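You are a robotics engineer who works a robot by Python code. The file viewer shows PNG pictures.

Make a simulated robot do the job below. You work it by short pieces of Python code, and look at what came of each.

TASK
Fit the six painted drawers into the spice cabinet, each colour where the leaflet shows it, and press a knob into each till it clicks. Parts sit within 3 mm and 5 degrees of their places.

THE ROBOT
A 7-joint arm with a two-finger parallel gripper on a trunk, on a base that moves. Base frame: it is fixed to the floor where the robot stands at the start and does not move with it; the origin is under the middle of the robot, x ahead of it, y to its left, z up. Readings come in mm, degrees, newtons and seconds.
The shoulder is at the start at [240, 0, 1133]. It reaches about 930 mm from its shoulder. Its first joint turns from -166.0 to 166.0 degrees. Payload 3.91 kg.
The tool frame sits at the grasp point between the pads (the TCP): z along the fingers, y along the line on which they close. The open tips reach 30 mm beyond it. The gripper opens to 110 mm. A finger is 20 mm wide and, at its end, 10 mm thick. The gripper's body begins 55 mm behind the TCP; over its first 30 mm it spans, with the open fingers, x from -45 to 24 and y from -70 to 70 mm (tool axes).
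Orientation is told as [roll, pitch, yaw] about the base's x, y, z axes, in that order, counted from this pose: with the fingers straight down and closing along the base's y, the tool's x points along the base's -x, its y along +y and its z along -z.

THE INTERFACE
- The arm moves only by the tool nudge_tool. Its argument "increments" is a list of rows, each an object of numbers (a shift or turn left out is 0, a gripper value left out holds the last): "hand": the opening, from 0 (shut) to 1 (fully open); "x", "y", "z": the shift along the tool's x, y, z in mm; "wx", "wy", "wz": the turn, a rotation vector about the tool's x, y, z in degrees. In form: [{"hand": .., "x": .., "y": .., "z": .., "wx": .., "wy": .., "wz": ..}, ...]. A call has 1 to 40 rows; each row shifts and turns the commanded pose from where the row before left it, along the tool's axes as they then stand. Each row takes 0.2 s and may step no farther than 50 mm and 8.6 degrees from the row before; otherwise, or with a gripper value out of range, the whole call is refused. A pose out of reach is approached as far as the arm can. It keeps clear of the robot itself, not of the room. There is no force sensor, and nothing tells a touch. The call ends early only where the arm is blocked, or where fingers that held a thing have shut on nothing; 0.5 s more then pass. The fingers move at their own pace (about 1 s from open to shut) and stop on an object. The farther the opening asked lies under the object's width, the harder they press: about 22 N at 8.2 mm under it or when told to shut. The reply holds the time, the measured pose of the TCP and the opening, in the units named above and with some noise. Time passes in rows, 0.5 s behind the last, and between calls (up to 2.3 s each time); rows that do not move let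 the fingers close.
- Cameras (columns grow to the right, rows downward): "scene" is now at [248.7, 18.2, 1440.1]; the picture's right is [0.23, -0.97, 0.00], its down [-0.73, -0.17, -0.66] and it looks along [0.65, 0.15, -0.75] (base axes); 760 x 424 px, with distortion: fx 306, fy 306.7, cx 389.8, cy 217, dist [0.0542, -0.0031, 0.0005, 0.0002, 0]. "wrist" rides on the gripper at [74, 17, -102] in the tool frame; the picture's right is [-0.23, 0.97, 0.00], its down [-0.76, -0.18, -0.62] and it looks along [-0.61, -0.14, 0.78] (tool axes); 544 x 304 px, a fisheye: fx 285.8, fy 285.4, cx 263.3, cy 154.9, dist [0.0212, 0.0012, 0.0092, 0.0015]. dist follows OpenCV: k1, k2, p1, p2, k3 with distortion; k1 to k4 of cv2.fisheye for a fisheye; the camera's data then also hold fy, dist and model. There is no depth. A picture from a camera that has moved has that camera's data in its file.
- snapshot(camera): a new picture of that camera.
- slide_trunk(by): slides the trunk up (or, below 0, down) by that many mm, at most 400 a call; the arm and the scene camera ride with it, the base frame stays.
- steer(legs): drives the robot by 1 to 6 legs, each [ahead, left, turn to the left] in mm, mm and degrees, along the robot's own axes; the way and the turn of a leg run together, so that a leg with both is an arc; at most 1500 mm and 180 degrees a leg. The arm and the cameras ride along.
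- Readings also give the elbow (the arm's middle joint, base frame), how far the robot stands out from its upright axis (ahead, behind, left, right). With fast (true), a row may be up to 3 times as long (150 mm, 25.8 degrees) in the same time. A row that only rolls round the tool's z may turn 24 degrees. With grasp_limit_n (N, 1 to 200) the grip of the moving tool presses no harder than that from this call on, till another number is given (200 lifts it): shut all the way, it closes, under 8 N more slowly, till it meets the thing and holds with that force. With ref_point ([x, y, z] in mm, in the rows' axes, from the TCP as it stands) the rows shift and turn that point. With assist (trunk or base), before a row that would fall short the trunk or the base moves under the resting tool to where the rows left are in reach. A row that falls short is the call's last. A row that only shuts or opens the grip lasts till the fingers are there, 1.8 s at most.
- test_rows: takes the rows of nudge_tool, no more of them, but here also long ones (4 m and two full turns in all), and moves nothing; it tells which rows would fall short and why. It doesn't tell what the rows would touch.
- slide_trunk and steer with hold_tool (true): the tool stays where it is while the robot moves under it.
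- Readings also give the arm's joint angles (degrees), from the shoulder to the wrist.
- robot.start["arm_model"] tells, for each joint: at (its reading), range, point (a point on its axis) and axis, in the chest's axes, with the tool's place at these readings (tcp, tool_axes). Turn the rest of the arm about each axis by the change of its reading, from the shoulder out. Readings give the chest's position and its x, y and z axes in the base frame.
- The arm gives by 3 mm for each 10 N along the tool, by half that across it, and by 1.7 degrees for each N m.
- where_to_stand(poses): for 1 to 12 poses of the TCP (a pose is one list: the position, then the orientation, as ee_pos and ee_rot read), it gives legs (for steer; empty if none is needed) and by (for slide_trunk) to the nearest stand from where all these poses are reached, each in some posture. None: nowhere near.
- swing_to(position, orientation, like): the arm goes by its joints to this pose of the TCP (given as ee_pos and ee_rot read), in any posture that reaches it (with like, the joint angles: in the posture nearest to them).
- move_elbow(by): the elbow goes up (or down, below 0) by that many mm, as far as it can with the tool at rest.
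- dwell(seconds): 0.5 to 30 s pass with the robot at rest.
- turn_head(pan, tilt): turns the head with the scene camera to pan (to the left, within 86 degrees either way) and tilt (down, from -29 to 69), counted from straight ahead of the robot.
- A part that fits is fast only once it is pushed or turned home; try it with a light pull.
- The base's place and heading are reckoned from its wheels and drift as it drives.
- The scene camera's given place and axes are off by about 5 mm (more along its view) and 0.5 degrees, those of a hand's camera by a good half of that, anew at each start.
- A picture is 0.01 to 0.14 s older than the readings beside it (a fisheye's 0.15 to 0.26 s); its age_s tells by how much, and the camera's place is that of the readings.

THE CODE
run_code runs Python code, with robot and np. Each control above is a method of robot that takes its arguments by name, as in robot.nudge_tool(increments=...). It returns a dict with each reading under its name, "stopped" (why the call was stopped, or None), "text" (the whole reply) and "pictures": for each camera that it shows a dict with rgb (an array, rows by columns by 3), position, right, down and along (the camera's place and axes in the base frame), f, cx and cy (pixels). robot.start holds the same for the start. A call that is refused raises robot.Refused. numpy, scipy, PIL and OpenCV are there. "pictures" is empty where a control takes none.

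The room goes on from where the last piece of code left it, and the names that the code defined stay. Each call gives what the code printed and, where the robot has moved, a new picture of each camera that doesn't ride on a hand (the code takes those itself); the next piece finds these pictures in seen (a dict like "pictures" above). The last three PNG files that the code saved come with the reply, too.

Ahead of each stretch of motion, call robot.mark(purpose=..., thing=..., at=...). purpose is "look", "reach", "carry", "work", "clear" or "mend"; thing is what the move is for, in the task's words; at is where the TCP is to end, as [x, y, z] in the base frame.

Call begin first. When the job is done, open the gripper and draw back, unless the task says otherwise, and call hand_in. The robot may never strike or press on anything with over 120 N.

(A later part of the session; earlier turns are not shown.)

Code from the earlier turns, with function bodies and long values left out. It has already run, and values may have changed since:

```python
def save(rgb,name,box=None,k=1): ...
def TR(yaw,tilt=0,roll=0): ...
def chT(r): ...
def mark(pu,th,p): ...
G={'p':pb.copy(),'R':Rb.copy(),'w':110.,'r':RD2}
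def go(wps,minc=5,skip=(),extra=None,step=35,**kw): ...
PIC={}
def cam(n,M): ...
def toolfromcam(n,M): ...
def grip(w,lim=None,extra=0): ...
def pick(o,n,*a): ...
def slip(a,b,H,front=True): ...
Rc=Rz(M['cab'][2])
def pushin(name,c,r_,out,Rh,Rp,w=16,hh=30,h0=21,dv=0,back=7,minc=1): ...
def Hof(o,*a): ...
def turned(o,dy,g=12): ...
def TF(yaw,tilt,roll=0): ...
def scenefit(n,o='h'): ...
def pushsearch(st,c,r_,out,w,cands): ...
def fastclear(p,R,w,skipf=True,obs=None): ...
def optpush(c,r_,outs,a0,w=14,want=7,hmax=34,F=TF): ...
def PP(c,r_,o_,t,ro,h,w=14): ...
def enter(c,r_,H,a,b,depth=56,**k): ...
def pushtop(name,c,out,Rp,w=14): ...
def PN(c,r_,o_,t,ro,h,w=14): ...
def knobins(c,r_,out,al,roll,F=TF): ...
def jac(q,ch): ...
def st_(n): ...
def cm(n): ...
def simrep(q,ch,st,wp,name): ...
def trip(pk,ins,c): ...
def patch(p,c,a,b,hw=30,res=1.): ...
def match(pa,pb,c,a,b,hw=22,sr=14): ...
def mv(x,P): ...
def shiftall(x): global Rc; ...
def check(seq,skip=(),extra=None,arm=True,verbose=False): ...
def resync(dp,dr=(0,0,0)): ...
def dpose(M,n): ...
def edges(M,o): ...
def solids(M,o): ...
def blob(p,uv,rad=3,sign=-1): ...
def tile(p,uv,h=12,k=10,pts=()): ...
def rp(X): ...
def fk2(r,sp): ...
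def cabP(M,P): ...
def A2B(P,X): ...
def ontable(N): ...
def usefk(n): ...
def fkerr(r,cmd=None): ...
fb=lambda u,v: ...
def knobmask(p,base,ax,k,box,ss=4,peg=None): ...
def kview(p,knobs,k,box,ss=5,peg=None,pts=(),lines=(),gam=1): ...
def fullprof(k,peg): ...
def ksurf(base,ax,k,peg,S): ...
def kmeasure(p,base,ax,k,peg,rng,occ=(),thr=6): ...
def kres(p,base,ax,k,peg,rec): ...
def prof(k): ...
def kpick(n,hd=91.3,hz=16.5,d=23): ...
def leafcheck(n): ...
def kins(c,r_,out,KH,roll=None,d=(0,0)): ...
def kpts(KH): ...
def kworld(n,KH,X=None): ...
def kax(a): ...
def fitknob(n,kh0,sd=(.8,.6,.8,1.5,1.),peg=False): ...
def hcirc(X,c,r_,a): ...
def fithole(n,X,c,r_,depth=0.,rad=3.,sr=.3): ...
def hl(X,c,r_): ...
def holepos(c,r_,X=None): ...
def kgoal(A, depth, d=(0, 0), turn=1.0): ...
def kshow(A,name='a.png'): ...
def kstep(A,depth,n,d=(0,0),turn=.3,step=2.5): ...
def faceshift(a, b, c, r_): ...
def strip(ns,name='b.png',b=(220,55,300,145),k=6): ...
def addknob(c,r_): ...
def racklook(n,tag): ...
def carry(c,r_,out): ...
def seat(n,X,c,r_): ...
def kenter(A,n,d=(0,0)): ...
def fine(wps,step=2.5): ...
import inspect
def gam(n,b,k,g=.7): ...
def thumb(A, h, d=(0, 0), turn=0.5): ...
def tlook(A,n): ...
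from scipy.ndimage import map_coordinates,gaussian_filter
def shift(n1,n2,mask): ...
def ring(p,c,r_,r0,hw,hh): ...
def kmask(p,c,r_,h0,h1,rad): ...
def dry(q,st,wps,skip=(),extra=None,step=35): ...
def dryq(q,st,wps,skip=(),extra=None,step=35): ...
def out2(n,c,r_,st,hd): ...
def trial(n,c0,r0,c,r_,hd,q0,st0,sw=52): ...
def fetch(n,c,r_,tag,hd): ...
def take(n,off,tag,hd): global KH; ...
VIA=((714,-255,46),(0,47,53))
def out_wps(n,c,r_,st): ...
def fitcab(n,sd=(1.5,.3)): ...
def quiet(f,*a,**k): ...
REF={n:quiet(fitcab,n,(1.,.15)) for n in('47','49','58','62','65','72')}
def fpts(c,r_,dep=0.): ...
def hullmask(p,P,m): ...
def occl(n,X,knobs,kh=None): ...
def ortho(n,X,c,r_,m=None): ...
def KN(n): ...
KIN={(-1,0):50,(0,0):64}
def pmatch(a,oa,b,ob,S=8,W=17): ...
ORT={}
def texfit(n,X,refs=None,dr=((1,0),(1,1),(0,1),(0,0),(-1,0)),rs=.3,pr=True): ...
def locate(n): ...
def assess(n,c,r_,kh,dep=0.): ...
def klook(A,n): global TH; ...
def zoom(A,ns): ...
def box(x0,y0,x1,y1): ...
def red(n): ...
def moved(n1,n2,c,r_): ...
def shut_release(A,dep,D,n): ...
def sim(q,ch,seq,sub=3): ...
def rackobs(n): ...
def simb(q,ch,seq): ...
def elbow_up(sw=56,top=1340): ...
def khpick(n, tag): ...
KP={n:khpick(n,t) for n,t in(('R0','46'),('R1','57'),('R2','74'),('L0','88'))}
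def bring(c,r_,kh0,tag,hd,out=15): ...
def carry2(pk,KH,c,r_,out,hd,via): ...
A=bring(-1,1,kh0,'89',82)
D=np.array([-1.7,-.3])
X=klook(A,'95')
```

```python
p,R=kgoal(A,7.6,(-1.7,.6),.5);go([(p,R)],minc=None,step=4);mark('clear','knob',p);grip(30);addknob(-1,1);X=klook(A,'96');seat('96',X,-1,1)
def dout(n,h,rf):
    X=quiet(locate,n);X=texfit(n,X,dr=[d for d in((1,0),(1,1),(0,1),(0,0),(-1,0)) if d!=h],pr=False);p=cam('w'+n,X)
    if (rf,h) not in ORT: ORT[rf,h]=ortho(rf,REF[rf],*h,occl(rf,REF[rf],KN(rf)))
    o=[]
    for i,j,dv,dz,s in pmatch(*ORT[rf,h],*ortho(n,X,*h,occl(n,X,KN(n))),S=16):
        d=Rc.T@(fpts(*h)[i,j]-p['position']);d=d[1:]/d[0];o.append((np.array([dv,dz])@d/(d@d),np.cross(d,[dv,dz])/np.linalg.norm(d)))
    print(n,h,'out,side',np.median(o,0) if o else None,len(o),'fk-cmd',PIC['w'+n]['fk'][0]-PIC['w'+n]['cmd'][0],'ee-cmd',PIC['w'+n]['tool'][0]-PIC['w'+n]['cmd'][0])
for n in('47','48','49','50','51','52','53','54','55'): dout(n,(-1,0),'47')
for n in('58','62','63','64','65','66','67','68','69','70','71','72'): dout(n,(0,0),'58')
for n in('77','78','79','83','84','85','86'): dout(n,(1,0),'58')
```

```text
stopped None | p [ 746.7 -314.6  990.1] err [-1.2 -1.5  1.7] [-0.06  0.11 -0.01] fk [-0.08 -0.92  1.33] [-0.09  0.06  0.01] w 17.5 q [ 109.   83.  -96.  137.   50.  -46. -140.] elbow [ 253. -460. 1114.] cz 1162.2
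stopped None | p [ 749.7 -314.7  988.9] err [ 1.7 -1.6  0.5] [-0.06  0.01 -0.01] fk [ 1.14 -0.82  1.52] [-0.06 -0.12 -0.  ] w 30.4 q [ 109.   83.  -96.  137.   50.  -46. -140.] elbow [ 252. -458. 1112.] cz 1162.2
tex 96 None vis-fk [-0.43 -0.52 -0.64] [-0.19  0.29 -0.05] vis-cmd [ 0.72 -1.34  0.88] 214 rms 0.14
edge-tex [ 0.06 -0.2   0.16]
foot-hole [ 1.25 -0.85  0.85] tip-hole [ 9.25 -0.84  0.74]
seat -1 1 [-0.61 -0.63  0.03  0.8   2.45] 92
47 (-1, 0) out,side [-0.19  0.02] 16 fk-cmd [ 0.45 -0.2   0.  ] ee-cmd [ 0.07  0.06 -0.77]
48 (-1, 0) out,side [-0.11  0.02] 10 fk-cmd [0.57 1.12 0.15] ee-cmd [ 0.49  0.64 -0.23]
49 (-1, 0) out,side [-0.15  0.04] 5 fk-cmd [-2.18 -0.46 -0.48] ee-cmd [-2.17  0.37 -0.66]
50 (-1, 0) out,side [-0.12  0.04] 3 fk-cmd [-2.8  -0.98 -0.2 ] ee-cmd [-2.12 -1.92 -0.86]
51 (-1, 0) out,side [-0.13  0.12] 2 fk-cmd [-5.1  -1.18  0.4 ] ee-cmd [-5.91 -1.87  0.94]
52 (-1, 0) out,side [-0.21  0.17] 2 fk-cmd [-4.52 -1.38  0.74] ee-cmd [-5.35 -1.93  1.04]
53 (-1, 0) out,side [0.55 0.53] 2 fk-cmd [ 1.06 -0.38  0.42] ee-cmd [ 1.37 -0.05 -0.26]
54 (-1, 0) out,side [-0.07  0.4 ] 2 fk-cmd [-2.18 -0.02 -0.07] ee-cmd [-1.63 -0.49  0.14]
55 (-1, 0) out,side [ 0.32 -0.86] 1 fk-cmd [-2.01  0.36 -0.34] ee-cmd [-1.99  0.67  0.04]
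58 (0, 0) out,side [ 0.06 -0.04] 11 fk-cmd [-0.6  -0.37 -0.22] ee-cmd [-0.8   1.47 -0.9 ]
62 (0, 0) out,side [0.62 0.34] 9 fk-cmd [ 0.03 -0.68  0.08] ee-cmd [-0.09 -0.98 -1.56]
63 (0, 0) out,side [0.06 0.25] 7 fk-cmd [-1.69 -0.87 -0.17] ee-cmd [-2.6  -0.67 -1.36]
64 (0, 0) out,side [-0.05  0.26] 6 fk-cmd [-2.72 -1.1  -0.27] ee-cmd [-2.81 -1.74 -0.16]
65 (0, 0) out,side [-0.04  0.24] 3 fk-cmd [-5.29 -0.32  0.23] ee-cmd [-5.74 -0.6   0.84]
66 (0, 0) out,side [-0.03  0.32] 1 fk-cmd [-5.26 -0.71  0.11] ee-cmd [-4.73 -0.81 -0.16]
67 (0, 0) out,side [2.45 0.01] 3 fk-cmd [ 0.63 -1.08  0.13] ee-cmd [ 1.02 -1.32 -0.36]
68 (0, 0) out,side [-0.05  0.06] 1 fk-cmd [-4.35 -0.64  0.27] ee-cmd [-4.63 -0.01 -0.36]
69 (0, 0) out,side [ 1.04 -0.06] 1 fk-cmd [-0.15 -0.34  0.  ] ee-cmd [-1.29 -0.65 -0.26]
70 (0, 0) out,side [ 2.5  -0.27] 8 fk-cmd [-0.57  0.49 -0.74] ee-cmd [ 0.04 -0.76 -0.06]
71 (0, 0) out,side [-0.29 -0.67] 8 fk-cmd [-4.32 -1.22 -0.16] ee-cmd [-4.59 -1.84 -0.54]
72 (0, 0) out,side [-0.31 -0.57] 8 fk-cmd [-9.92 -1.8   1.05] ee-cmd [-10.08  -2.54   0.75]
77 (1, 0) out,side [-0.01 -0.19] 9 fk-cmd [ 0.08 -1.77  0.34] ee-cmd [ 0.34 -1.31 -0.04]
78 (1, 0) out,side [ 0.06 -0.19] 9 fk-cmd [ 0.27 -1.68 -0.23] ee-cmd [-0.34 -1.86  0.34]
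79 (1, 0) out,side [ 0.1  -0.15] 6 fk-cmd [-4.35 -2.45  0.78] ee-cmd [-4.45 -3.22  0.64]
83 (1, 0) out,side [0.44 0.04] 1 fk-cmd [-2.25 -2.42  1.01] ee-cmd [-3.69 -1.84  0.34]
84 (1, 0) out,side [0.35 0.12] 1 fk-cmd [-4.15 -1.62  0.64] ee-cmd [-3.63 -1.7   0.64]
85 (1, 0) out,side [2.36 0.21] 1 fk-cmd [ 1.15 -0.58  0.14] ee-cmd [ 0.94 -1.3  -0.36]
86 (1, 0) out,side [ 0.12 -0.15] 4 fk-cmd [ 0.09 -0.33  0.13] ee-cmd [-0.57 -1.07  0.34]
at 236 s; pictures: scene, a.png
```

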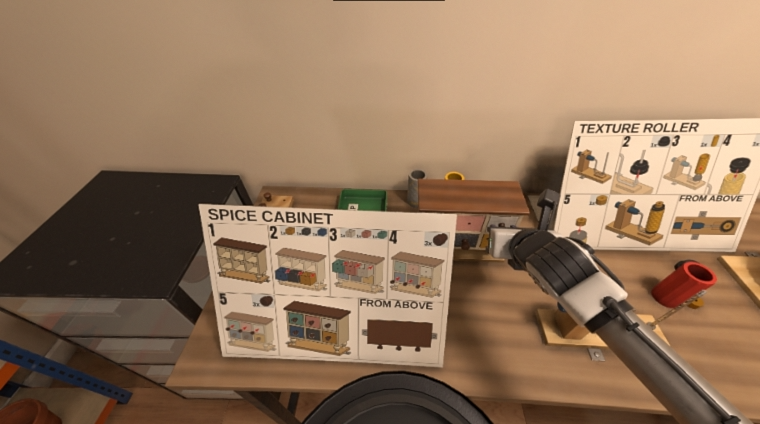

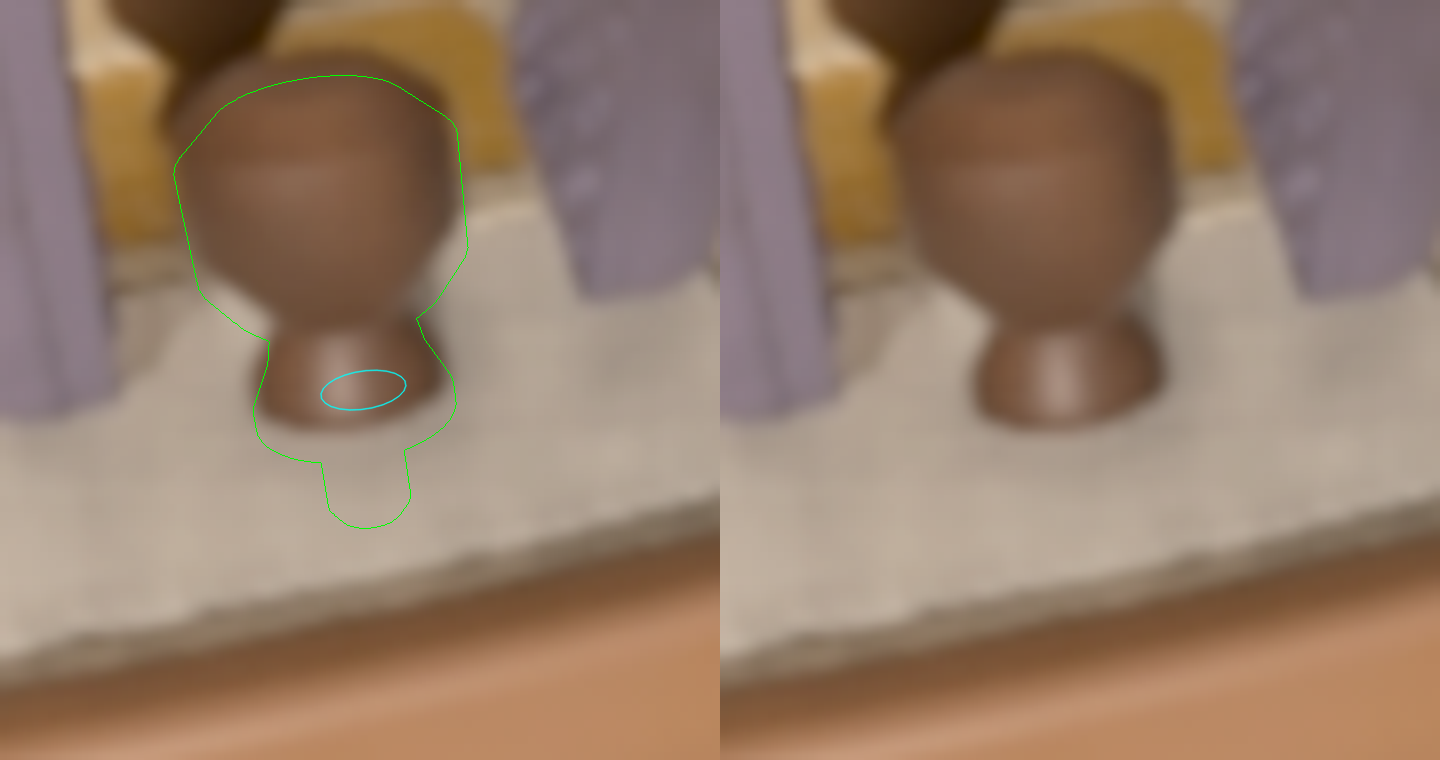

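```python
ST=((1,1),(0,1));XS={}
def xs(n):
    if n not in XS: XS[n]=REF[n] if n in REF else quiet(locate,n)
    return XS[n]
def oshift(n1,n2,h):
    a,oa=ortho(n1,xs(n1),*h,occl(n1,xs(n1),KN(n1)));b,ob=ortho(n2,xs(n2),*h,occl(n2,xs(n2),KN(n2)))
    from scipy.ndimage import binary_erosion
    m=binary_erosion(oa&ob,iterations=4);yy,xx=np.nonzero(m)
    if len(yy)<800: return None
    f=lambda s:-np.corrcoef(a[yy,xx],map_coordinates(b,[yy+s[1],xx+s[0]],order=1))[0,1]
    s0=min(((i,j) for i in range(-6,7) for j in range(-8,9)),key=f)
    from scipy.optimize import minimize
    f3=lambda s:-np.corrcoef(a[yy,xx],map_coordinates(b,[yy+s[1],xx+s[0]],order=3))[0,1]
    o=minimize(f3,np.array(s0,float),method='Nelder-Mead',options=dict(initial_simplex=np.array(s0)+np.array([[0,0],[.5,0],[0,.5]]),xatol=.02));return o.x*.4,-o.fun,len(yy)
def dvec(n,h): d=Rc.T@(holepos(*h)-cam('w'+n,xs(n))['position']);return d[1:]/d[0]
for h,rf,ns in(((-1,0),'47',('48','49','50','51','52','53','54','55','58','66','72','89')),((0,0),'58',('47','49','59','60','62','63','64','65','66','68','71','72','75','77','89','96')),((1,0),'77',('47','58','72','79','80','82','83','84','86','89','96')),((0,1),'58',('47','72','77','89','96')),((1,1),'77',('47','58','72','86','89','96'))):
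    print(h)
    for n in ns:
        o=oshift(rf,n,h)
        if o: print('  ',n,o[0],'ncc %.2f'%o[1],o[2],'view',dvec(n,h))
```

```text
(-1, 0)
   48 [-0.15  0.24] ncc 0.88 7051 view [ 0.25 -1.71]
   49 [0.2  0.54] ncc 0.83 4287 view [ 0.26 -1.84]
   50 [-0.03  0.45] ncc 0.80 3526 view [ 0.27 -1.89]
   51 [0.06 0.42] ncc 0.85 2243 view [ 0.3  -2.06]
   52 [0.05 0.47] ncc 0.87 1827 view [ 0.3 -2.1]
   53 [ 0.77 -0.91] ncc 0.73 1584 view [ 0.29 -2.05]
   54 [0.4  0.47] ncc 0.84 1479 view [ 0.3  -2.09]
   55 [-0.77 -0.44] ncc 0.82 2162 view [ 0.27 -2.11]
   58 [-0.73 -0.04] ncc 0.90 3833 view [ 0.13 -1.39]
   66 [-0.66 -0.1 ] ncc 0.88 5665 view [ 0.14 -1.77]
   72 [-0.82 -0.05] ncc 0.90 3075 view [ 0.09 -1.33]
(0, 0)
   47 [ 0.09 -0.34] ncc 0.98 7340 view [ 0.84 -1.43]
   49 [ 0.02 -0.04] ncc 0.95 7340 view [ 1.12 -1.84]
   59 [ 0.02 -0.02] ncc 0.98 5846 view [ 0.97 -1.53]
   60 [ 0.01 -0.03] ncc 0.98 5976 view [ 0.96 -1.5 ]
   62 [ 0.82 -0.71] ncc 0.97 5903 view [ 0.94 -1.5 ]
   63 [ 0.2  -0.03] ncc 0.97 4975 view [ 0.98 -1.56]
   64 [0.19 0.17] ncc 0.97 3707 view [ 1.02 -1.63]
   65 [0.18 0.36] ncc 0.96 2572 view [ 1.07 -1.72]
   66 [0.17 0.16] ncc 0.96 2130 view [ 1.1  -1.77]
   68 [-0.17  0.11] ncc 0.94 1836 view [ 1.11 -1.77]
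   71 [-0.75  0.03] ncc 0.98 5262 view [ 0.84 -1.32]
   72 [-0.78  0.16] ncc 0.98 5259 view [ 0.84 -1.33]
   75 [-0.52 -0.05] ncc 0.92 863 view [ 0.78 -0.64]
   77 [-0.62  0.05] ncc 0.96 962 view [ 0.8  -0.63]
   89 [-0.24 -0.87] ncc 0.80 2740 view [ 0.97 -2.3 ]
   96 [-0.01 -0.71] ncc 0.63 1742 view [ 1.19 -2.82]
(1, 0)
   47 [ 0.07 -0.12] ncc 0.90 6470 view [ 1.51 -1.43]
   58 [0.02 0.07] ncc 0.88 6414 view [ 1.67 -1.39]
   72 [0.   0.03] ncc 0.91 6470 view [ 1.59 -1.33]
   79 [-0.03  0.08] ncc 0.92 4623 view [ 1.67 -0.72]
   80 [ 0.09 -0.03] ncc 0.95 4387 view [ 1.64 -0.7 ]
   82 [ 0.44 -0.14] ncc 0.94 3643 view [ 1.69 -0.72]
   83 [ 0.53 -0.07] ncc 0.94 1970 view [ 1.79 -0.76]
   84 [ 0.55 -0.03] ncc 0.91 1197 view [ 1.88 -0.81]
   86 [ 0.03 -0.19] ncc 0.91 2369 view [ 1.88 -0.8 ]
   89 [ 0.18 -0.44] ncc 0.56 3594 view [ 1.73 -2.3 ]
   96 [ 0.16 -0.65] ncc 0.43 3770 view [ 2.13 -2.82]
(0, 1)
   47 [ 0.04 -0.14] ncc 0.95 8964 view [ 0.84 -0.84]
   72 [-0.   -0.04] ncc 0.93 7664 view [ 0.84 -0.67]
   77 [-0.09  0.06] ncc 0.87 1750 view [0.8  0.04]
   89 [ 0.03 -0.03] ncc 0.86 8969 view [ 0.97 -1.63]
   96 [-0.  0.] ncc 0.79 8834 view [ 1.19 -2.  ]
(1, 1)
   47 [-0.04 -0.12] ncc 0.95 8100 view [ 1.51 -0.84]
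   58 [ 0.03 -0.03] ncc 0.95 10640 view [ 1.67 -0.72]
   72 [ 0.05 -0.04] ncc 0.96 10640 view [ 1.59 -0.67]
   86 [ 0.03 -0.  ] ncc 0.94 10640 view [1.88 0.03]
   89 [ 0.06 -0.04] ncc 0.83 10640 view [ 1.73 -1.63]
   96 [ 0.11 -0.13] ncc 0.76 10640 view [ 2.13 -2.  ]
at 236 s; pictures: none, as the robot has not moved
```

```python
def out_wps(n,c,r_,st):
    pk=kpick(n);p,R,w=st
    first=[(p-Rc[:,0]*24+[0,-7,4],R,30,16),((718,-250,p[2]+40),TF(0,46,50))] if c==1 else [(p-Rc[:,0]*32,R,30,20)]
    return first+[((726,-292,1068),TF(-12,35,25 if c>=0 else 5),30),((810,-130,1084),TF(-45,25,10)),None]
def out2(n,c,r_,st,hd):
    pk=kpick(n,hd);return out_wps(n,c,r_,st)[:-1]+[((.5*(pk[0][0]+880),110,1075),TR(hd+6,36))]
rackobs('L1');ch=chT(G['r']);st0=(G['p'],G['R'],30.);q0=np.array(G['r']['joint angles']);PULL=.35
for hd in(55,62,70,78): trial('L1',-1,1,0,1,hd,q0,st0)
```

```text
L1 55 
   22 [(18.8, 6, 'bump', 'leaf'), (29.6, 5, 'body', 'leaf'), (30.8, 3, 'fing', 'lid'), (37.4, 0, 'fing', 'kn-10')] q [ 38.  94. -82. 101.  94. -61.   3.] sw 92 elbow [ 638. -301. 1194.]
   [  35.  124. -108.  101.  130.  -33.  -12.] 1354.0 8 [(5.3, 7, 'fing', 'rkL2'), (24.3, 7, 'fing', 'table'), (28.5, 7, 'fore', 'leaf'), (66.2, 7, 'cam', 'table')] q [   8.  105. -124.   90.   82.  -23.   38.] sw 55 elbow [ 686. -127. 1239.]
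Traceback (most recent call last):
  File "code163", line 8, in <module>
    for hd in(55,62,70,78): trial('L1',-1,1,0,1,hd,q0,st0)
                            ~~~~~^^^^^^^^^^^^^^^^^^^^^^^^^
  File "code122", line 11, in trial
    q4,s4,tx=dryq(q3,(*pk,18),carry2(pk,KH,c,r_,15,hd),extra=np.array([KH[0]-8*KH[1],KH[0]]),skip=[('held','rack'),('held','table'),('fing','rack'),('held','cab')]);print('  ',tx);return q4,s4
                              ~~~~~~^^^^^^^^^^^^^^^^^^
TypeError: carry2() missing 1 required positional argument: 'via'
at 236 s; pictures: none, as the robot has not moved
```

```python
carry2.__defaults__=(VIA,)
for hd in(55,62,70,78): trial('L1',-1,1,0,1,hd,q0,st0)
```

```text
L1 55 
   22 [(18.8, 6, 'bump', 'leaf'), (29.6, 5, 'body', 'leaf'), (30.8, 3, 'fing', 'lid'), (37.4, 0, 'fing', 'kn-10')] q [ 38.  94. -82. 101.  94. -61.   3.] sw 92 elbow [ 638. -301. 1194.]
   [  35.  124. -108.  101.  130.  -33.  -12.] 1354.0 8 [(5.3, 7, 'fing', 'rkL2'), (24.3, 7, 'fing', 'table'), (28.5, 7, 'fore', 'leaf'), (66.2, 7, 'cam', 'table')] q [   8.  105. -124.   90.   82.  -23.   38.] sw 55 elbow [ 686. -127. 1239.]
   29 [(10.2, 0, 'fing', 'rkL2'), (15.8, 25, 'held', 'lid'), (20.5, 28, 'fing', 'cab'), (24.6, 27, 'body', 'leaf')] q [ 113.   70.  -95.  139.   66.  -47. -141.] sw 108 elbow [ 237. -433. 1034.]
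L1 62 
   21 [(18.2, 6, 'bump', 'leaf'), (29.8, 5, 'body', 'leaf'), (31.5, 3, 'fing', 'lid'), (37.5, 0, 'fing', 'kn-10')] q [ 38.  93. -82.  98.  99. -62.  -7.] sw 93 elbow [ 640. -298. 1189.]
   [  34.  124. -110.   98.  140.  -35.  -27.] 1353.0 8 [(4.9, 7, 'fing', 'rkL2'), (24.3, 7, 'fing', 'table'), (36.2, 7, 'fore', 'leaf'), (66.2, 7, 'cam', 'table')] q [   7.  107. -127.   87.  102.  -18.   15.] sw 51 elbow [ 684. -122. 1248.]
   29 [(10.2, 0, 'fing', 'rkL2'), (16.0, 25, 'held', 'lid'), (20.5, 28, 'fing', 'cab'), (23.5, 20, 'bump', 'leaf')] q [ 113.   70.  -95.  139.   66.  -46. -141.] sw 107 elbow [ 237. -434. 1037.]
L1 70 
   21 [(20.4, 7, 'bump', 'leaf'), (29.8, 5, 'body', 'leaf'), (30.3, 3, 'fing', 'lid'), (37.4, 0, 'fing', 'kn-10')] q [ 37.  92. -81.  95. 104. -65. -19.] sw 95 elbow [ 643. -293. 1183.]
   [  33.  123. -111.   95.  148.  -39.  -42.] 1348.0 8 [(5.1, 7, 'fing', 'rkL2'), (24.3, 7, 'fing', 'table'), (36.1, 7, 'fore', 'leaf'), (61.2, 7, 'upper', 'leaf')] q [   9.  104. -123.   84.  117.  -22.  -10.] sw 56 elbow [ 688. -135. 1228.]
   28 [(10.7, 0, 'fing', 'rkL2'), (15.9, 24, 'held', 'lid'), (20.5, 27, 'fing', 'cab'), (24.6, 26, 'body', 'leaf')] q [ 113.   71.  -95.  139.   66.  -46. -140.] sw 107 elbow [ 237. -435. 1041.]
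L1 78 
   20 [(19.4, 6, 'bump', 'leaf'), (29.7, 5, 'body', 'leaf'), (30.8, 3, 'fing', 'lid'), (37.4, 0, 'fing', 'kn-10')] q [ 35.  92. -80.  91. 109. -68. -30.] sw 96 elbow [ 648. -285. 1178.]
   [  32.  122. -113.   91.  154.  -45.  -54.] 1342.0 8 [(5.7, 7, 'fing', 'rkL2'), (24.3, 7, 'fing', 'table'), (30.5, 7, 'fore', 'leaf'), (40.1, 7, 'upper', 'leaf')] q [  11.  100. -119.   80.  125.  -28.  -29.] sw 61 elbow [ 690. -144. 1206.]
   27 [(11.6, 0, 'fing', 'rkL2'), (15.8, 23, 'held', 'lid'), (20.5, 26, 'fing', 'cab'), (24.6, 25, 'body', 'leaf')] q [ 112.   72.  -95.  139.   66.  -45. -140.] sw 106 elbow [ 237. -437. 1046.]
at 236 s; pictures: none, as the robot has not moved
```

```python
PULL=.3;off=fetch('L1',-1,1,'97',70);leafcheck('97')
```

```text
21 rows; clearance [(20.4, 7, 'bump', 'leaf'), (29.8, 5, 'body', 'leaf'), (30.3, 3, 'fing', 'lid'), (37.4, 0, 'fing', 'kn-10'), (48.0, 0, 'fing', 'kn00')] q [ 37.  93. -81.  95. 104. -64. -19.] sw 94
stopped None | p [ 887.6  109.4 1076.9] err [ 1.7 -0.6  1.9] [-0.1   0.02  0.2 ] fk [ 0.37 -1.5   1.65] [-0.21 -0.06  0.16] w 30.4 q [ 37.  94. -82.  94. 106. -63. -20.] elbow [ 643. -293. 1192.] cz 1159.9
stopped None | p [ 887.9  109.4 1076.7] err [ 2.  -0.6  1.7] [-0.12 -0.05  0.14] fk [ 0.58 -1.4   1.23] [-0.15 -0.05  0.19] w 30.4 q [  34.  121. -108.   95.  144.  -41.  -39.] elbow [ 610. -257. 1340.] cz 1162.2
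swivel 55.51470823256494
7 rows; clearance [(17.4, 6, 'fing', 'rkL2'), (27.2, 6, 'fing', 'rack'), (43.7, 6, 'fing', 'table'), (45.5, 6, 'fore', 'leaf'), (64.7, 6, 'cam', 'tray')] q [  12.  107. -123.   88.  118.  -22.  -10.] sw 54
stopped None | p [887.3 241.8 913.9] err [ 0.7 -1.2  0.4] [-0.27 -0.15 -0.08] fk [ 0.92 -1.01  0.47] [-0.23 -0.29 -0.08] w 30.4 q [  13.  105. -121.   88.  114.  -24.   -8.] elbow [ 683. -155. 1239.] cz 1161.7
vis-cmd [ 0.91 -1.49  1.01] vis-fk [-0.01 -0.48  0.54] [73, 18]
leaflet shift [(np.float64(-0.2), np.float64(0.1)), (np.float64(-0.3), np.float64(0.0)), (np.float64(-0.2), np.float64(0.1))]
at 244 s; pictures: scene, a.png
```

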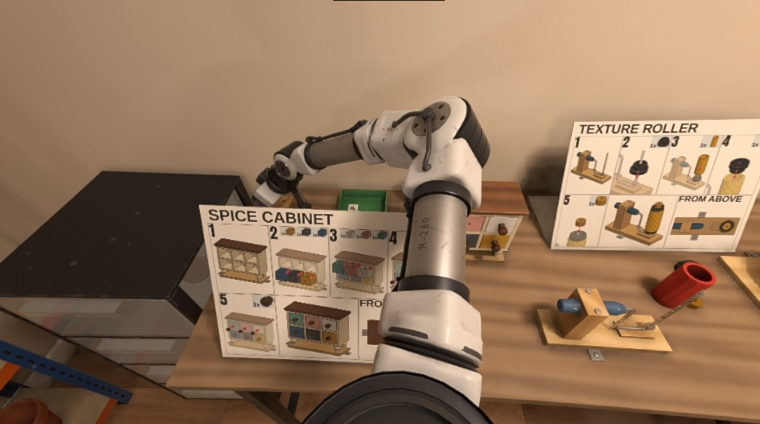

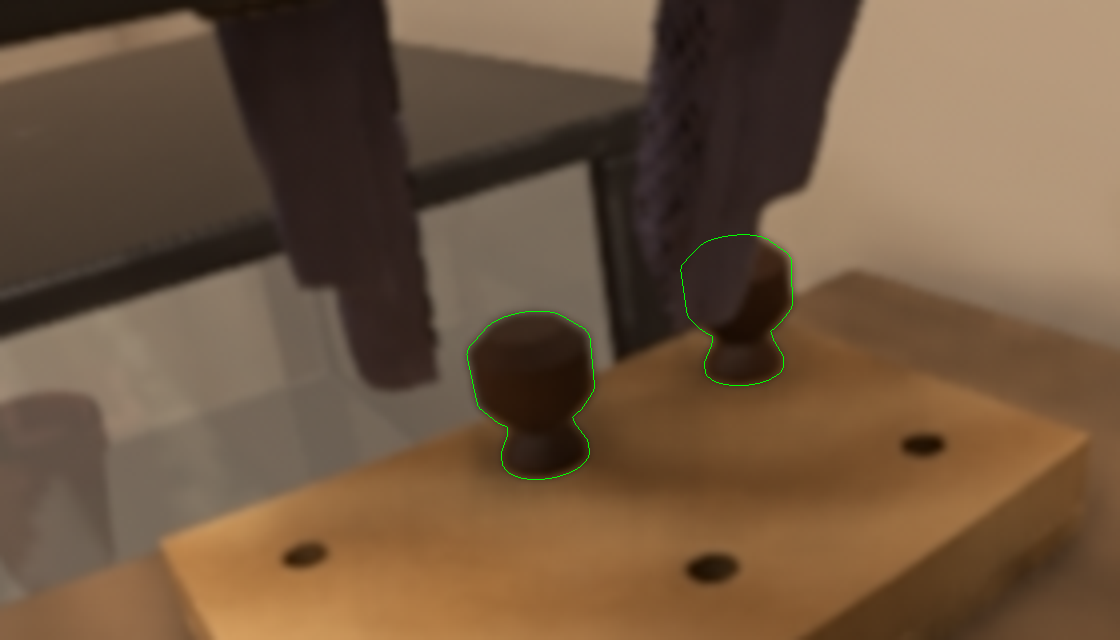

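```python
kh0=take('L1',off,'98',70);KP['L1']=khpick('L1','98');A=bring(0,1,kh0,'99',70)
```

```text
3 rows; clearance [(6.0, 2, 'fing', 'rkL2'), (23.3, 2, 'fing', 'table'), (31.1, 2, 'fore', 'leaf'), (50.1, 2, 'upper', 'leaf'), (63.2, 1, 'cam', 'tray')] q [  10.  102. -121.   84.  112.  -24.   -7.] sw 59
stopped None | p [893.2 258.3 893.4] err [ 2.1 -1.   0.3] [-0.11 -0.3  -0.25] fk [ 1.9  -1.56  1.18] [-0.14 -0.29 -0.21] w 30.4 q [  10.  102. -122.   84.  113.  -23.   -8.] elbow [ 687. -139. 1221.] cz 1161.7
stopped None | p [893.1 258.3 893.3] err [ 2.  -1.   0.2] [-0.11 -0.3  -0.25] fk [ 1.24 -1.35  0.88] [-0.19 -0.32 -0.08] w 17.5 q [  10.  102. -122.   84.  113.  -23.   -8.] elbow [ 687. -139. 1221.] cz 1161.7
(array([10.59, -0.  , 36.55]), array([-0.62, -0.  , -0.79])) fk [ 1.24 -1.35  0.88]
L1 z 893.93 893.3 893.05 xy-K [0.38 0.73] 29 [10.03  0.4  36.81 37.96 -0.34]
28 rows; clearance [(11.9, 0, 'fing', 'rkL2'), (15.9, 24, 'held', 'lid'), (20.5, 27, 'fing', 'cab'), (24.6, 26, 'body', 'leaf'), (25.1, 19, 'bump', 'leaf')] q [ 113.   71.  -95.  139.   66.  -45. -140.] sw 106
stopped None | p [ 731.5 -253.7  987.3] err [ 0.3 -0.6  0.1] [ 0.17 -0.23 -0.02] fk [ 0.73 -0.13  0.61] [ 0.09 -0.28 -0.12] w 17.4 q [ 113.   70.  -95.  139.   66.  -46. -141.] elbow [ 238. -432. 1038.] cz 1162.4
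rms 0.81 71
  kh [ 9.94  0.3  36.56 36.94  0.07] +- [0.16 0.06 0.29 0.47 0.34]
tex 99 None vis-fk [-2.93 -2.08 -0.06] [-0.04  0.16  0.06] vis-cmd [-2.2  -2.2   0.55] 192 rms 0.14
edge-tex [ 0.42  0.33 -0.  ]
hole [-0.    0.4   0.19  3.14] tip-hole [-9.63 -0.94  0.15] foot-hole [-17.63  -1.01   0.27] axis deg [-0.49  0.84]
at 251 s; pictures: scene, a.png, b.png
```

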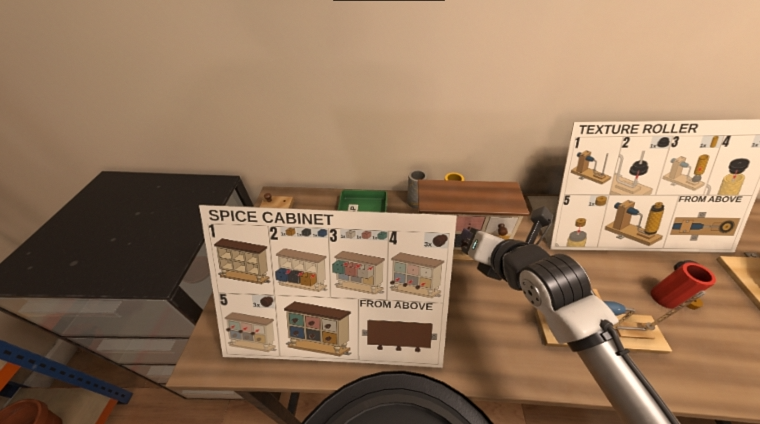

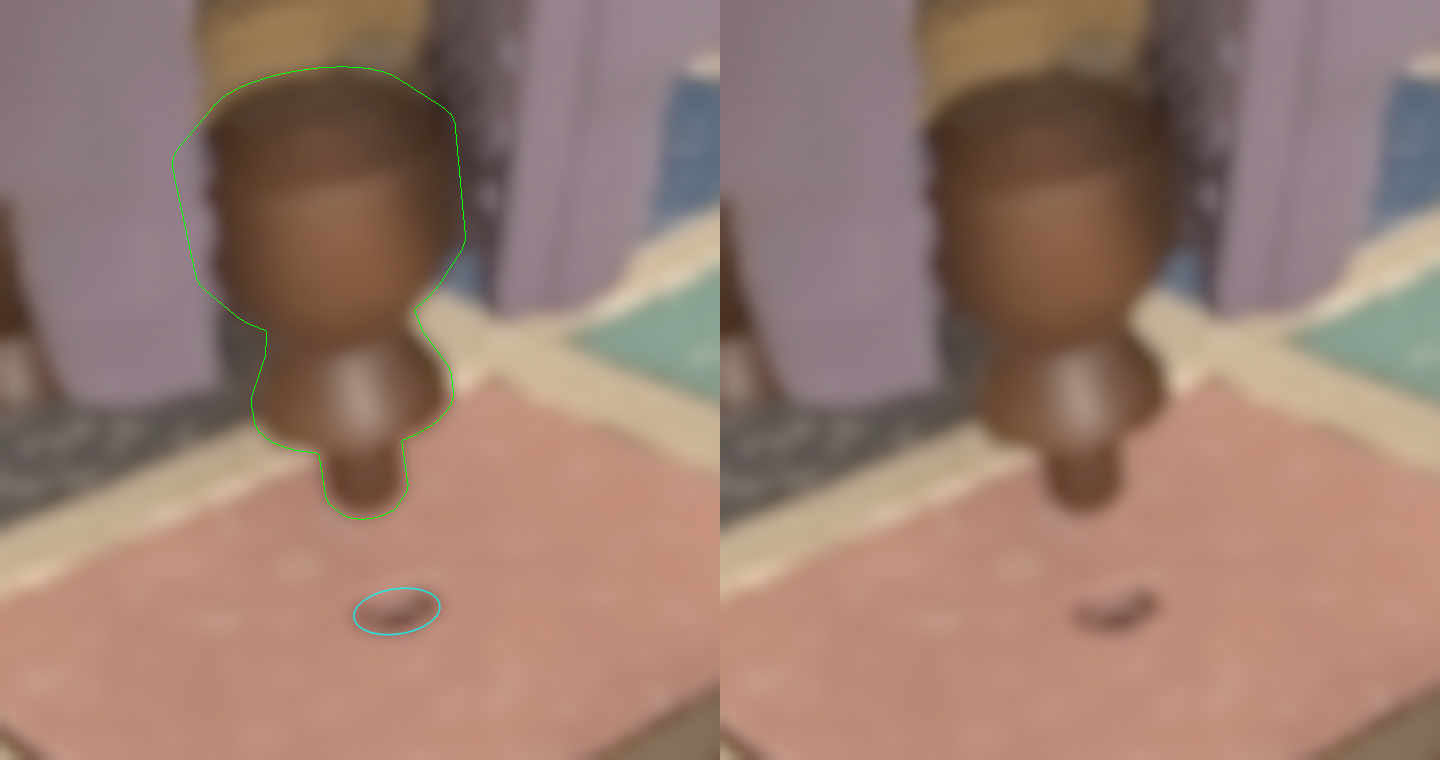

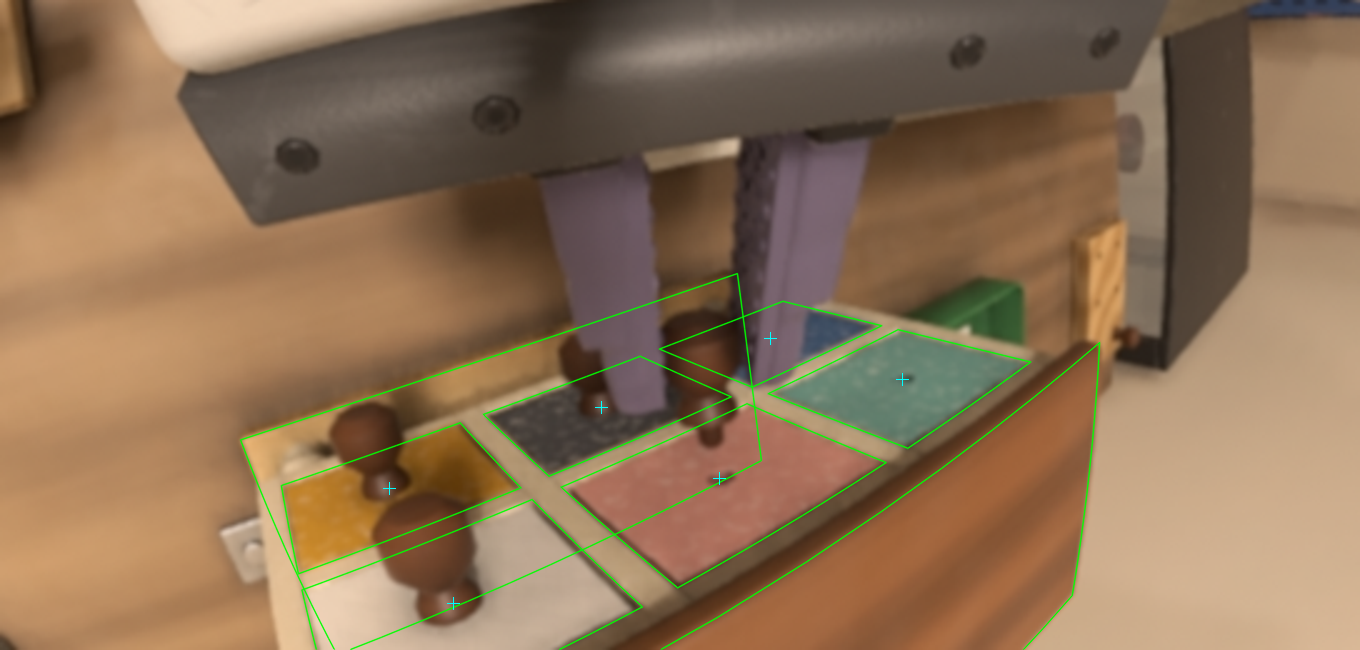

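```python
src=inspect.getsource(texfit).replace("for rf in refs or REF:","for rf in refs or RF(h,n):").replace("*(.4 if h in KN(n) else 1)","*(6/len(RF(h,n)))**.5")
def RF(h,n):
    k=int(n)
    if h==(0,0) and k>=70: return ['72']
    if h==(0,0): return ['47','49','58']
    if h==(-1,0): return ['58','62','65','72'] if k>=55 else ['47']
    return list(REF)
exec(src)
A=assess('99',0,1,A['kh'])
for h in((-1,0),(0,0),(-1,1)): seat('99',A['X'],*h)
k=np.array([10.65,.29,36.58,36.85,.21]);print(quiet(fithole,'89',quiet(locate,'89'),-1,1,0,3.,.15)['hp'])
for n in('92','93','94'):
    Xn=locate(n);t,R=toolfromcam('w'+n,Xn);print(n,Rc.T@(t+R@(k[:3]-8*kax(k[3:]))-holepos(-1,1)))
```

```text
tex 99 None vis-fk [-3.11 -2.22  0.05] [-0.1   0.03  0.02] vis-cmd [-2.38 -2.35  0.66] 167 rms 0.16
edge-tex [ 0.6   0.47 -0.11]
hole [-0.    0.36  0.19  3.13] tip-hole [-9.78 -1.09  0.36] foot-hole [-17.78  -1.15   0.46] axis deg [-0.46  0.71]
seat -1 0 [-0.71 -0.55  0.02  2.73  0.06] 79
seat 0 0 [-0.37 -0.15 -0.06  0.33 -0.38] 18
seat -1 1 [-0.56 -0.67  0.07  0.34 -0.18] 104
[ 0.   -0.1   0.59  2.95]
tex 92 None vis-fk [-0.68 -0.35  0.07] [-0.18  0.16 -0.08] vis-cmd [-1.59 -0.35  0.81] 213 rms 0.14
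edge-tex [ 0.53  0.46 -0.27]
92 [-1.07  0.27  0.37]
tex 93 None vis-fk [-0.53 -0.63  0.24] [-0.18  0.23 -0.06] vis-cmd [-2.46 -1.09  1.27] 211 rms 0.13
edge-tex [ 0.56  0.55 -0.5 ]
93 [ 1.95 -0.73  0.86]
tex 94 None vis-fk [-1.   -0.68 -0.03] [-0.17  0.2  -0.  ] vis-cmd [-7.07 -1.45  2.  ] 206 rms 0.14
edge-tex [ 0.69  0.6  -0.85]
94 [ 7.24 -0.88  1.12]
at 251 s; pictures: none, as the robot has not moved
```

```python
KIN[(0,1)]=102
D=np.array([-.6,.25]);fine([kgoal(A,-2.,D,.5)],3);X=klook(A,'100');zoom(A,['99','100'])
```

```text
stopped None | p [ 738.8 -254.5  987.5] err [-0.  -2.2  0.7] [0.03 0.19 0.16] fk [-0.12 -0.91  1.12] [0.08 0.29 0.18] w 17.6 q [ 111.   70.  -94.  138.   65.  -46. -140.] elbow [ 244. -437. 1037.] cz 1162.4
tex 100 None vis-fk [-0.75 -1.1  -0.53] [-0.03  0.06 -0.02] vis-cmd [-0.87 -2.01  0.6 ] 126 rms 0.17
edge-tex [ 0.41  0.48 -0.16]
foot-hole [-8.62 -0.2  -0.08] tip-hole [-0.62 -0.14 -0.2 ]
at 253 s; pictures: scene, a.png, b.png
```

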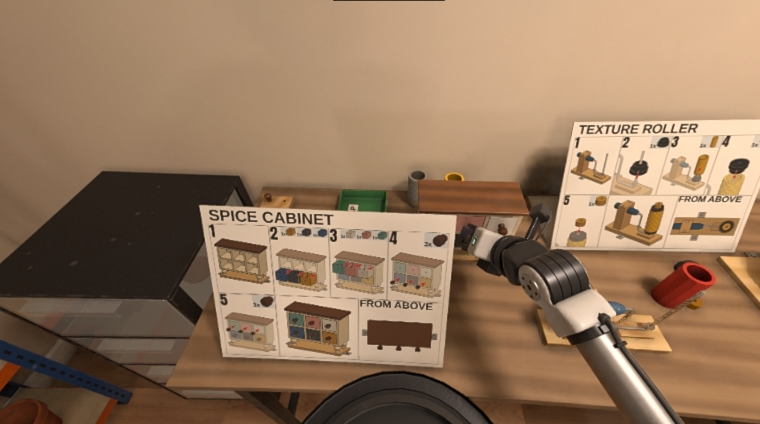

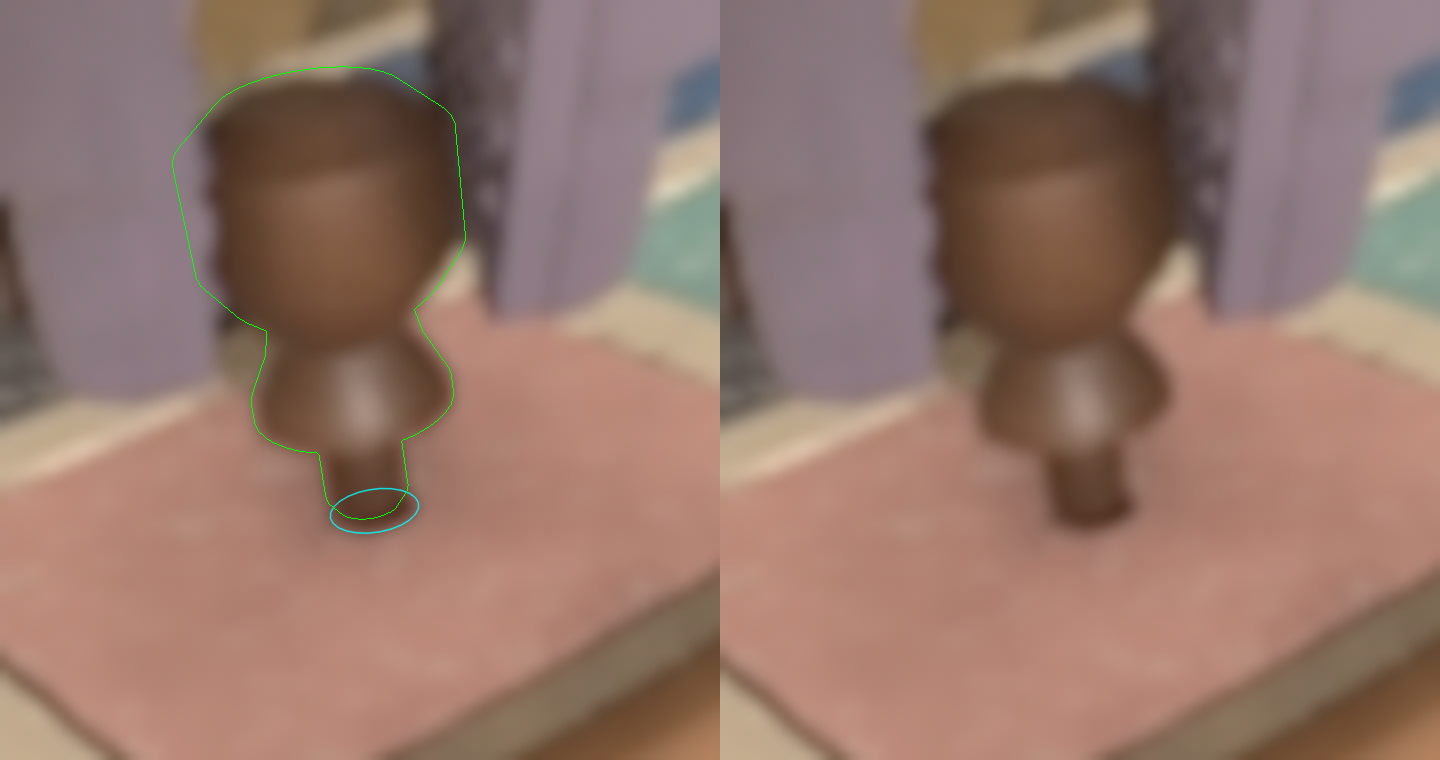

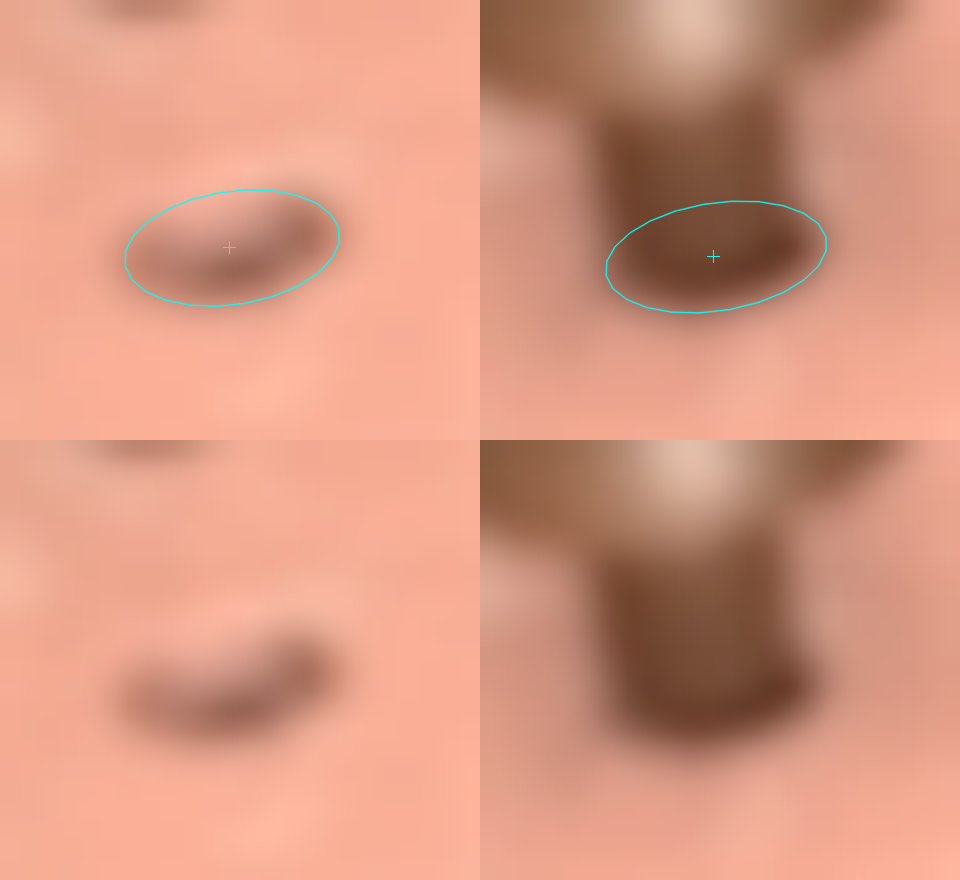

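```python
D=np.array([-.3,.55]);mark('work','knob',kgoal(A,8,D,.5)[0]);go([kgoal(A,2.8,D,.5)],minc=None,step=2);X=klook(A,'101');zoom(A,['100','101'])
if TH[0]>1.1:
    D=np.array([-.1,.3]);go([kgoal(A,13,D,.5)],minc=None,step=2.5);X=klook(A,'102');seat('102',X,0,1)
```

```text
stopped None | p [ 741.4 -253.2  988. ] err [-2.2 -1.3  0.9] [0.06 0.4  0.19] fk [-2.54 -0.53  1.49] [0.1  0.44 0.21] w 17.6 q [ 110.   70.  -94.  138.   65.  -47. -140.] elbow [ 250. -439. 1038.] cz 1164.2
tex 101 None vis-fk [-0.23 -1.7  -0.97] [-0.23  0.11 -0.05] vis-cmd [-2.77 -2.22  0.52] 109 rms 0.20
edge-tex [0.35 0.16 0.02]
foot-hole [-5.78 -0.12 -0.02] tip-hole [ 2.22 -0.06 -0.17]
stopped None | p [ 748.7 -253.2  989.6] err [-5.1 -1.8  2.7] [-0.09  0.26 -0.08] fk [-5.15 -1.24  2.04] [-0.1   0.31  0.03] w 17.8 q [ 109.   70.  -94.  137.   64.  -47. -139.] elbow [ 259. -438. 1034.] cz 1163.5
tex 102 None vis-fk [-0.62 -2.   -0.59] [0.1  0.37 0.31] vis-cmd [-5.77 -3.24  1.45] 79 rms 0.18
edge-tex [ 0.48  0.6  -0.06]
foot-hole [ 1.36 -0.75  0.61] tip-hole [ 9.36 -0.67  0.44]
seat 0 1 [-0.34 -0.13 -0.07  0.8   1.18] 32
at 255 s; pictures: scene, b.png, a.png
```

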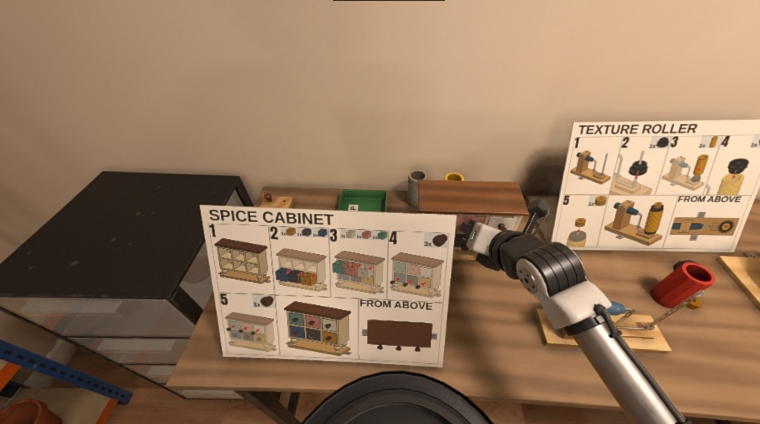

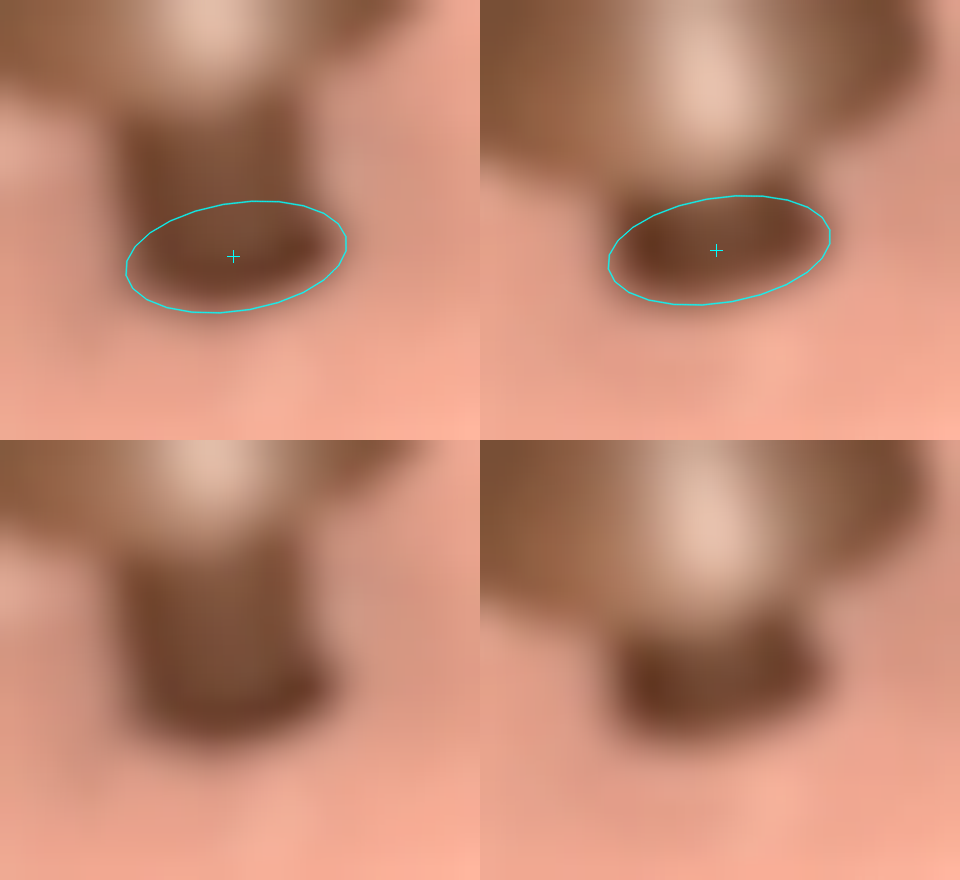

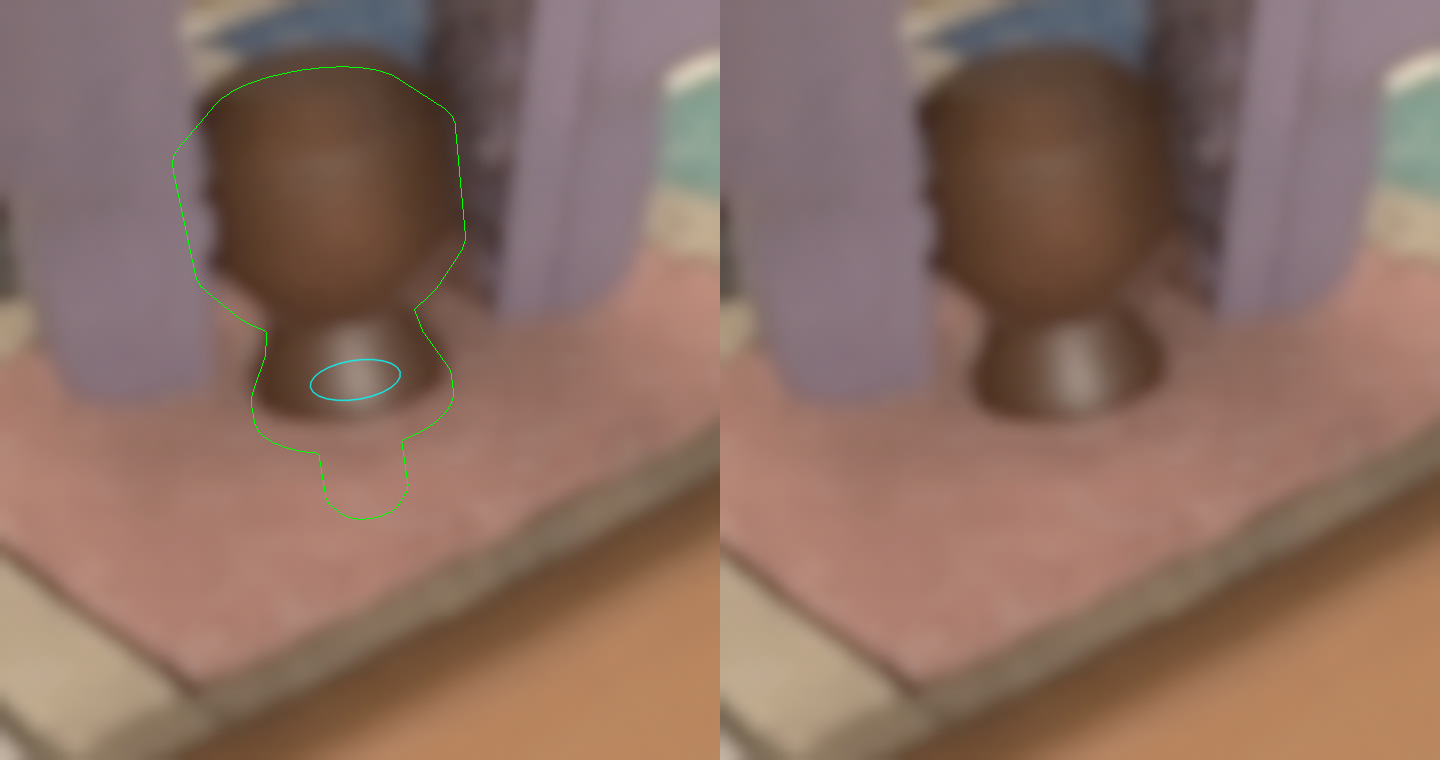

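```python
go([kgoal(A,5.,(-.6,.9),.5)],minc=None,step=4);X=klook(A,'103');seat('103',X,0,1);moved('102','103',0,1);save(np.hstack([gam(n,(175,40,330,140),5) for n in('102','103')]),'b.png')
for n in('100','101','102','103'):
    XS[n]=quiet(fitcab,n,(1.,.15));XS['99']=quiet(fitcab,'99',(1.,.15));print(n,oshift('99',n,(0,1)),oshift('99',n,(1,1)),dvec(n,(0,1)))
```

```text
stopped None | p [ 747.6 -255.   987.8] err [ 1.8 -2.9  0.3] [-0.04 -0.11 -0.26] fk [ 1.22 -1.98  1.4 ] [-0.09 -0.22 -0.1 ] w 17.7 q [ 110.   69.  -94.  137.   64.  -46. -140.] elbow [ 254. -438. 1035.] cz 1163.6
tex 103 None vis-fk [ 0.59 -0.96 -0.87] [-0.04  0.03  0.14] vis-cmd [ 1.8  -2.93  0.53] 79 rms 0.17
edge-tex [ 0.36  0.53 -0.14]
foot-hole [ 1.15 -1.34  0.75] tip-hole [ 9.15 -1.31  0.68]
seat 0 1 [-0.97 -0.02 -0.01  1.07  0.19] 22
face 803 [0.24 0.13 0.05] along u mm -0.10
foot 257 [0.23 1.04 0.05] along u mm -0.65
100 (array([-0.03, -0.04]), np.float64(0.5690265740673487), 5762) (array([ 0.17, -0.08]), np.float64(0.9216994474503313), 9693) [ 0.96 -1.53]
101 (array([-0.18,  0.09]), np.float64(0.4512907839310144), 4655) (array([ 0.14, -0.  ]), np.float64(0.8942721080931881), 9379) [ 1.   -1.61]
102 (array([-0.27,  0.43]), np.float64(0.7275978846923783), 1840) (array([0.04, 0.03]), np.float64(0.8781001993519567), 8449) [ 1.12 -1.8 ]
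103 (array([ 0.24, -1.2 ]), np.float64(0.6545615172762949), 1936) (array([ 0.14, -0.02]), np.float64(0.8970806788247204), 8595) [ 1.08 -1.73]
at 256 s; pictures: scene, a.png, b.png
```

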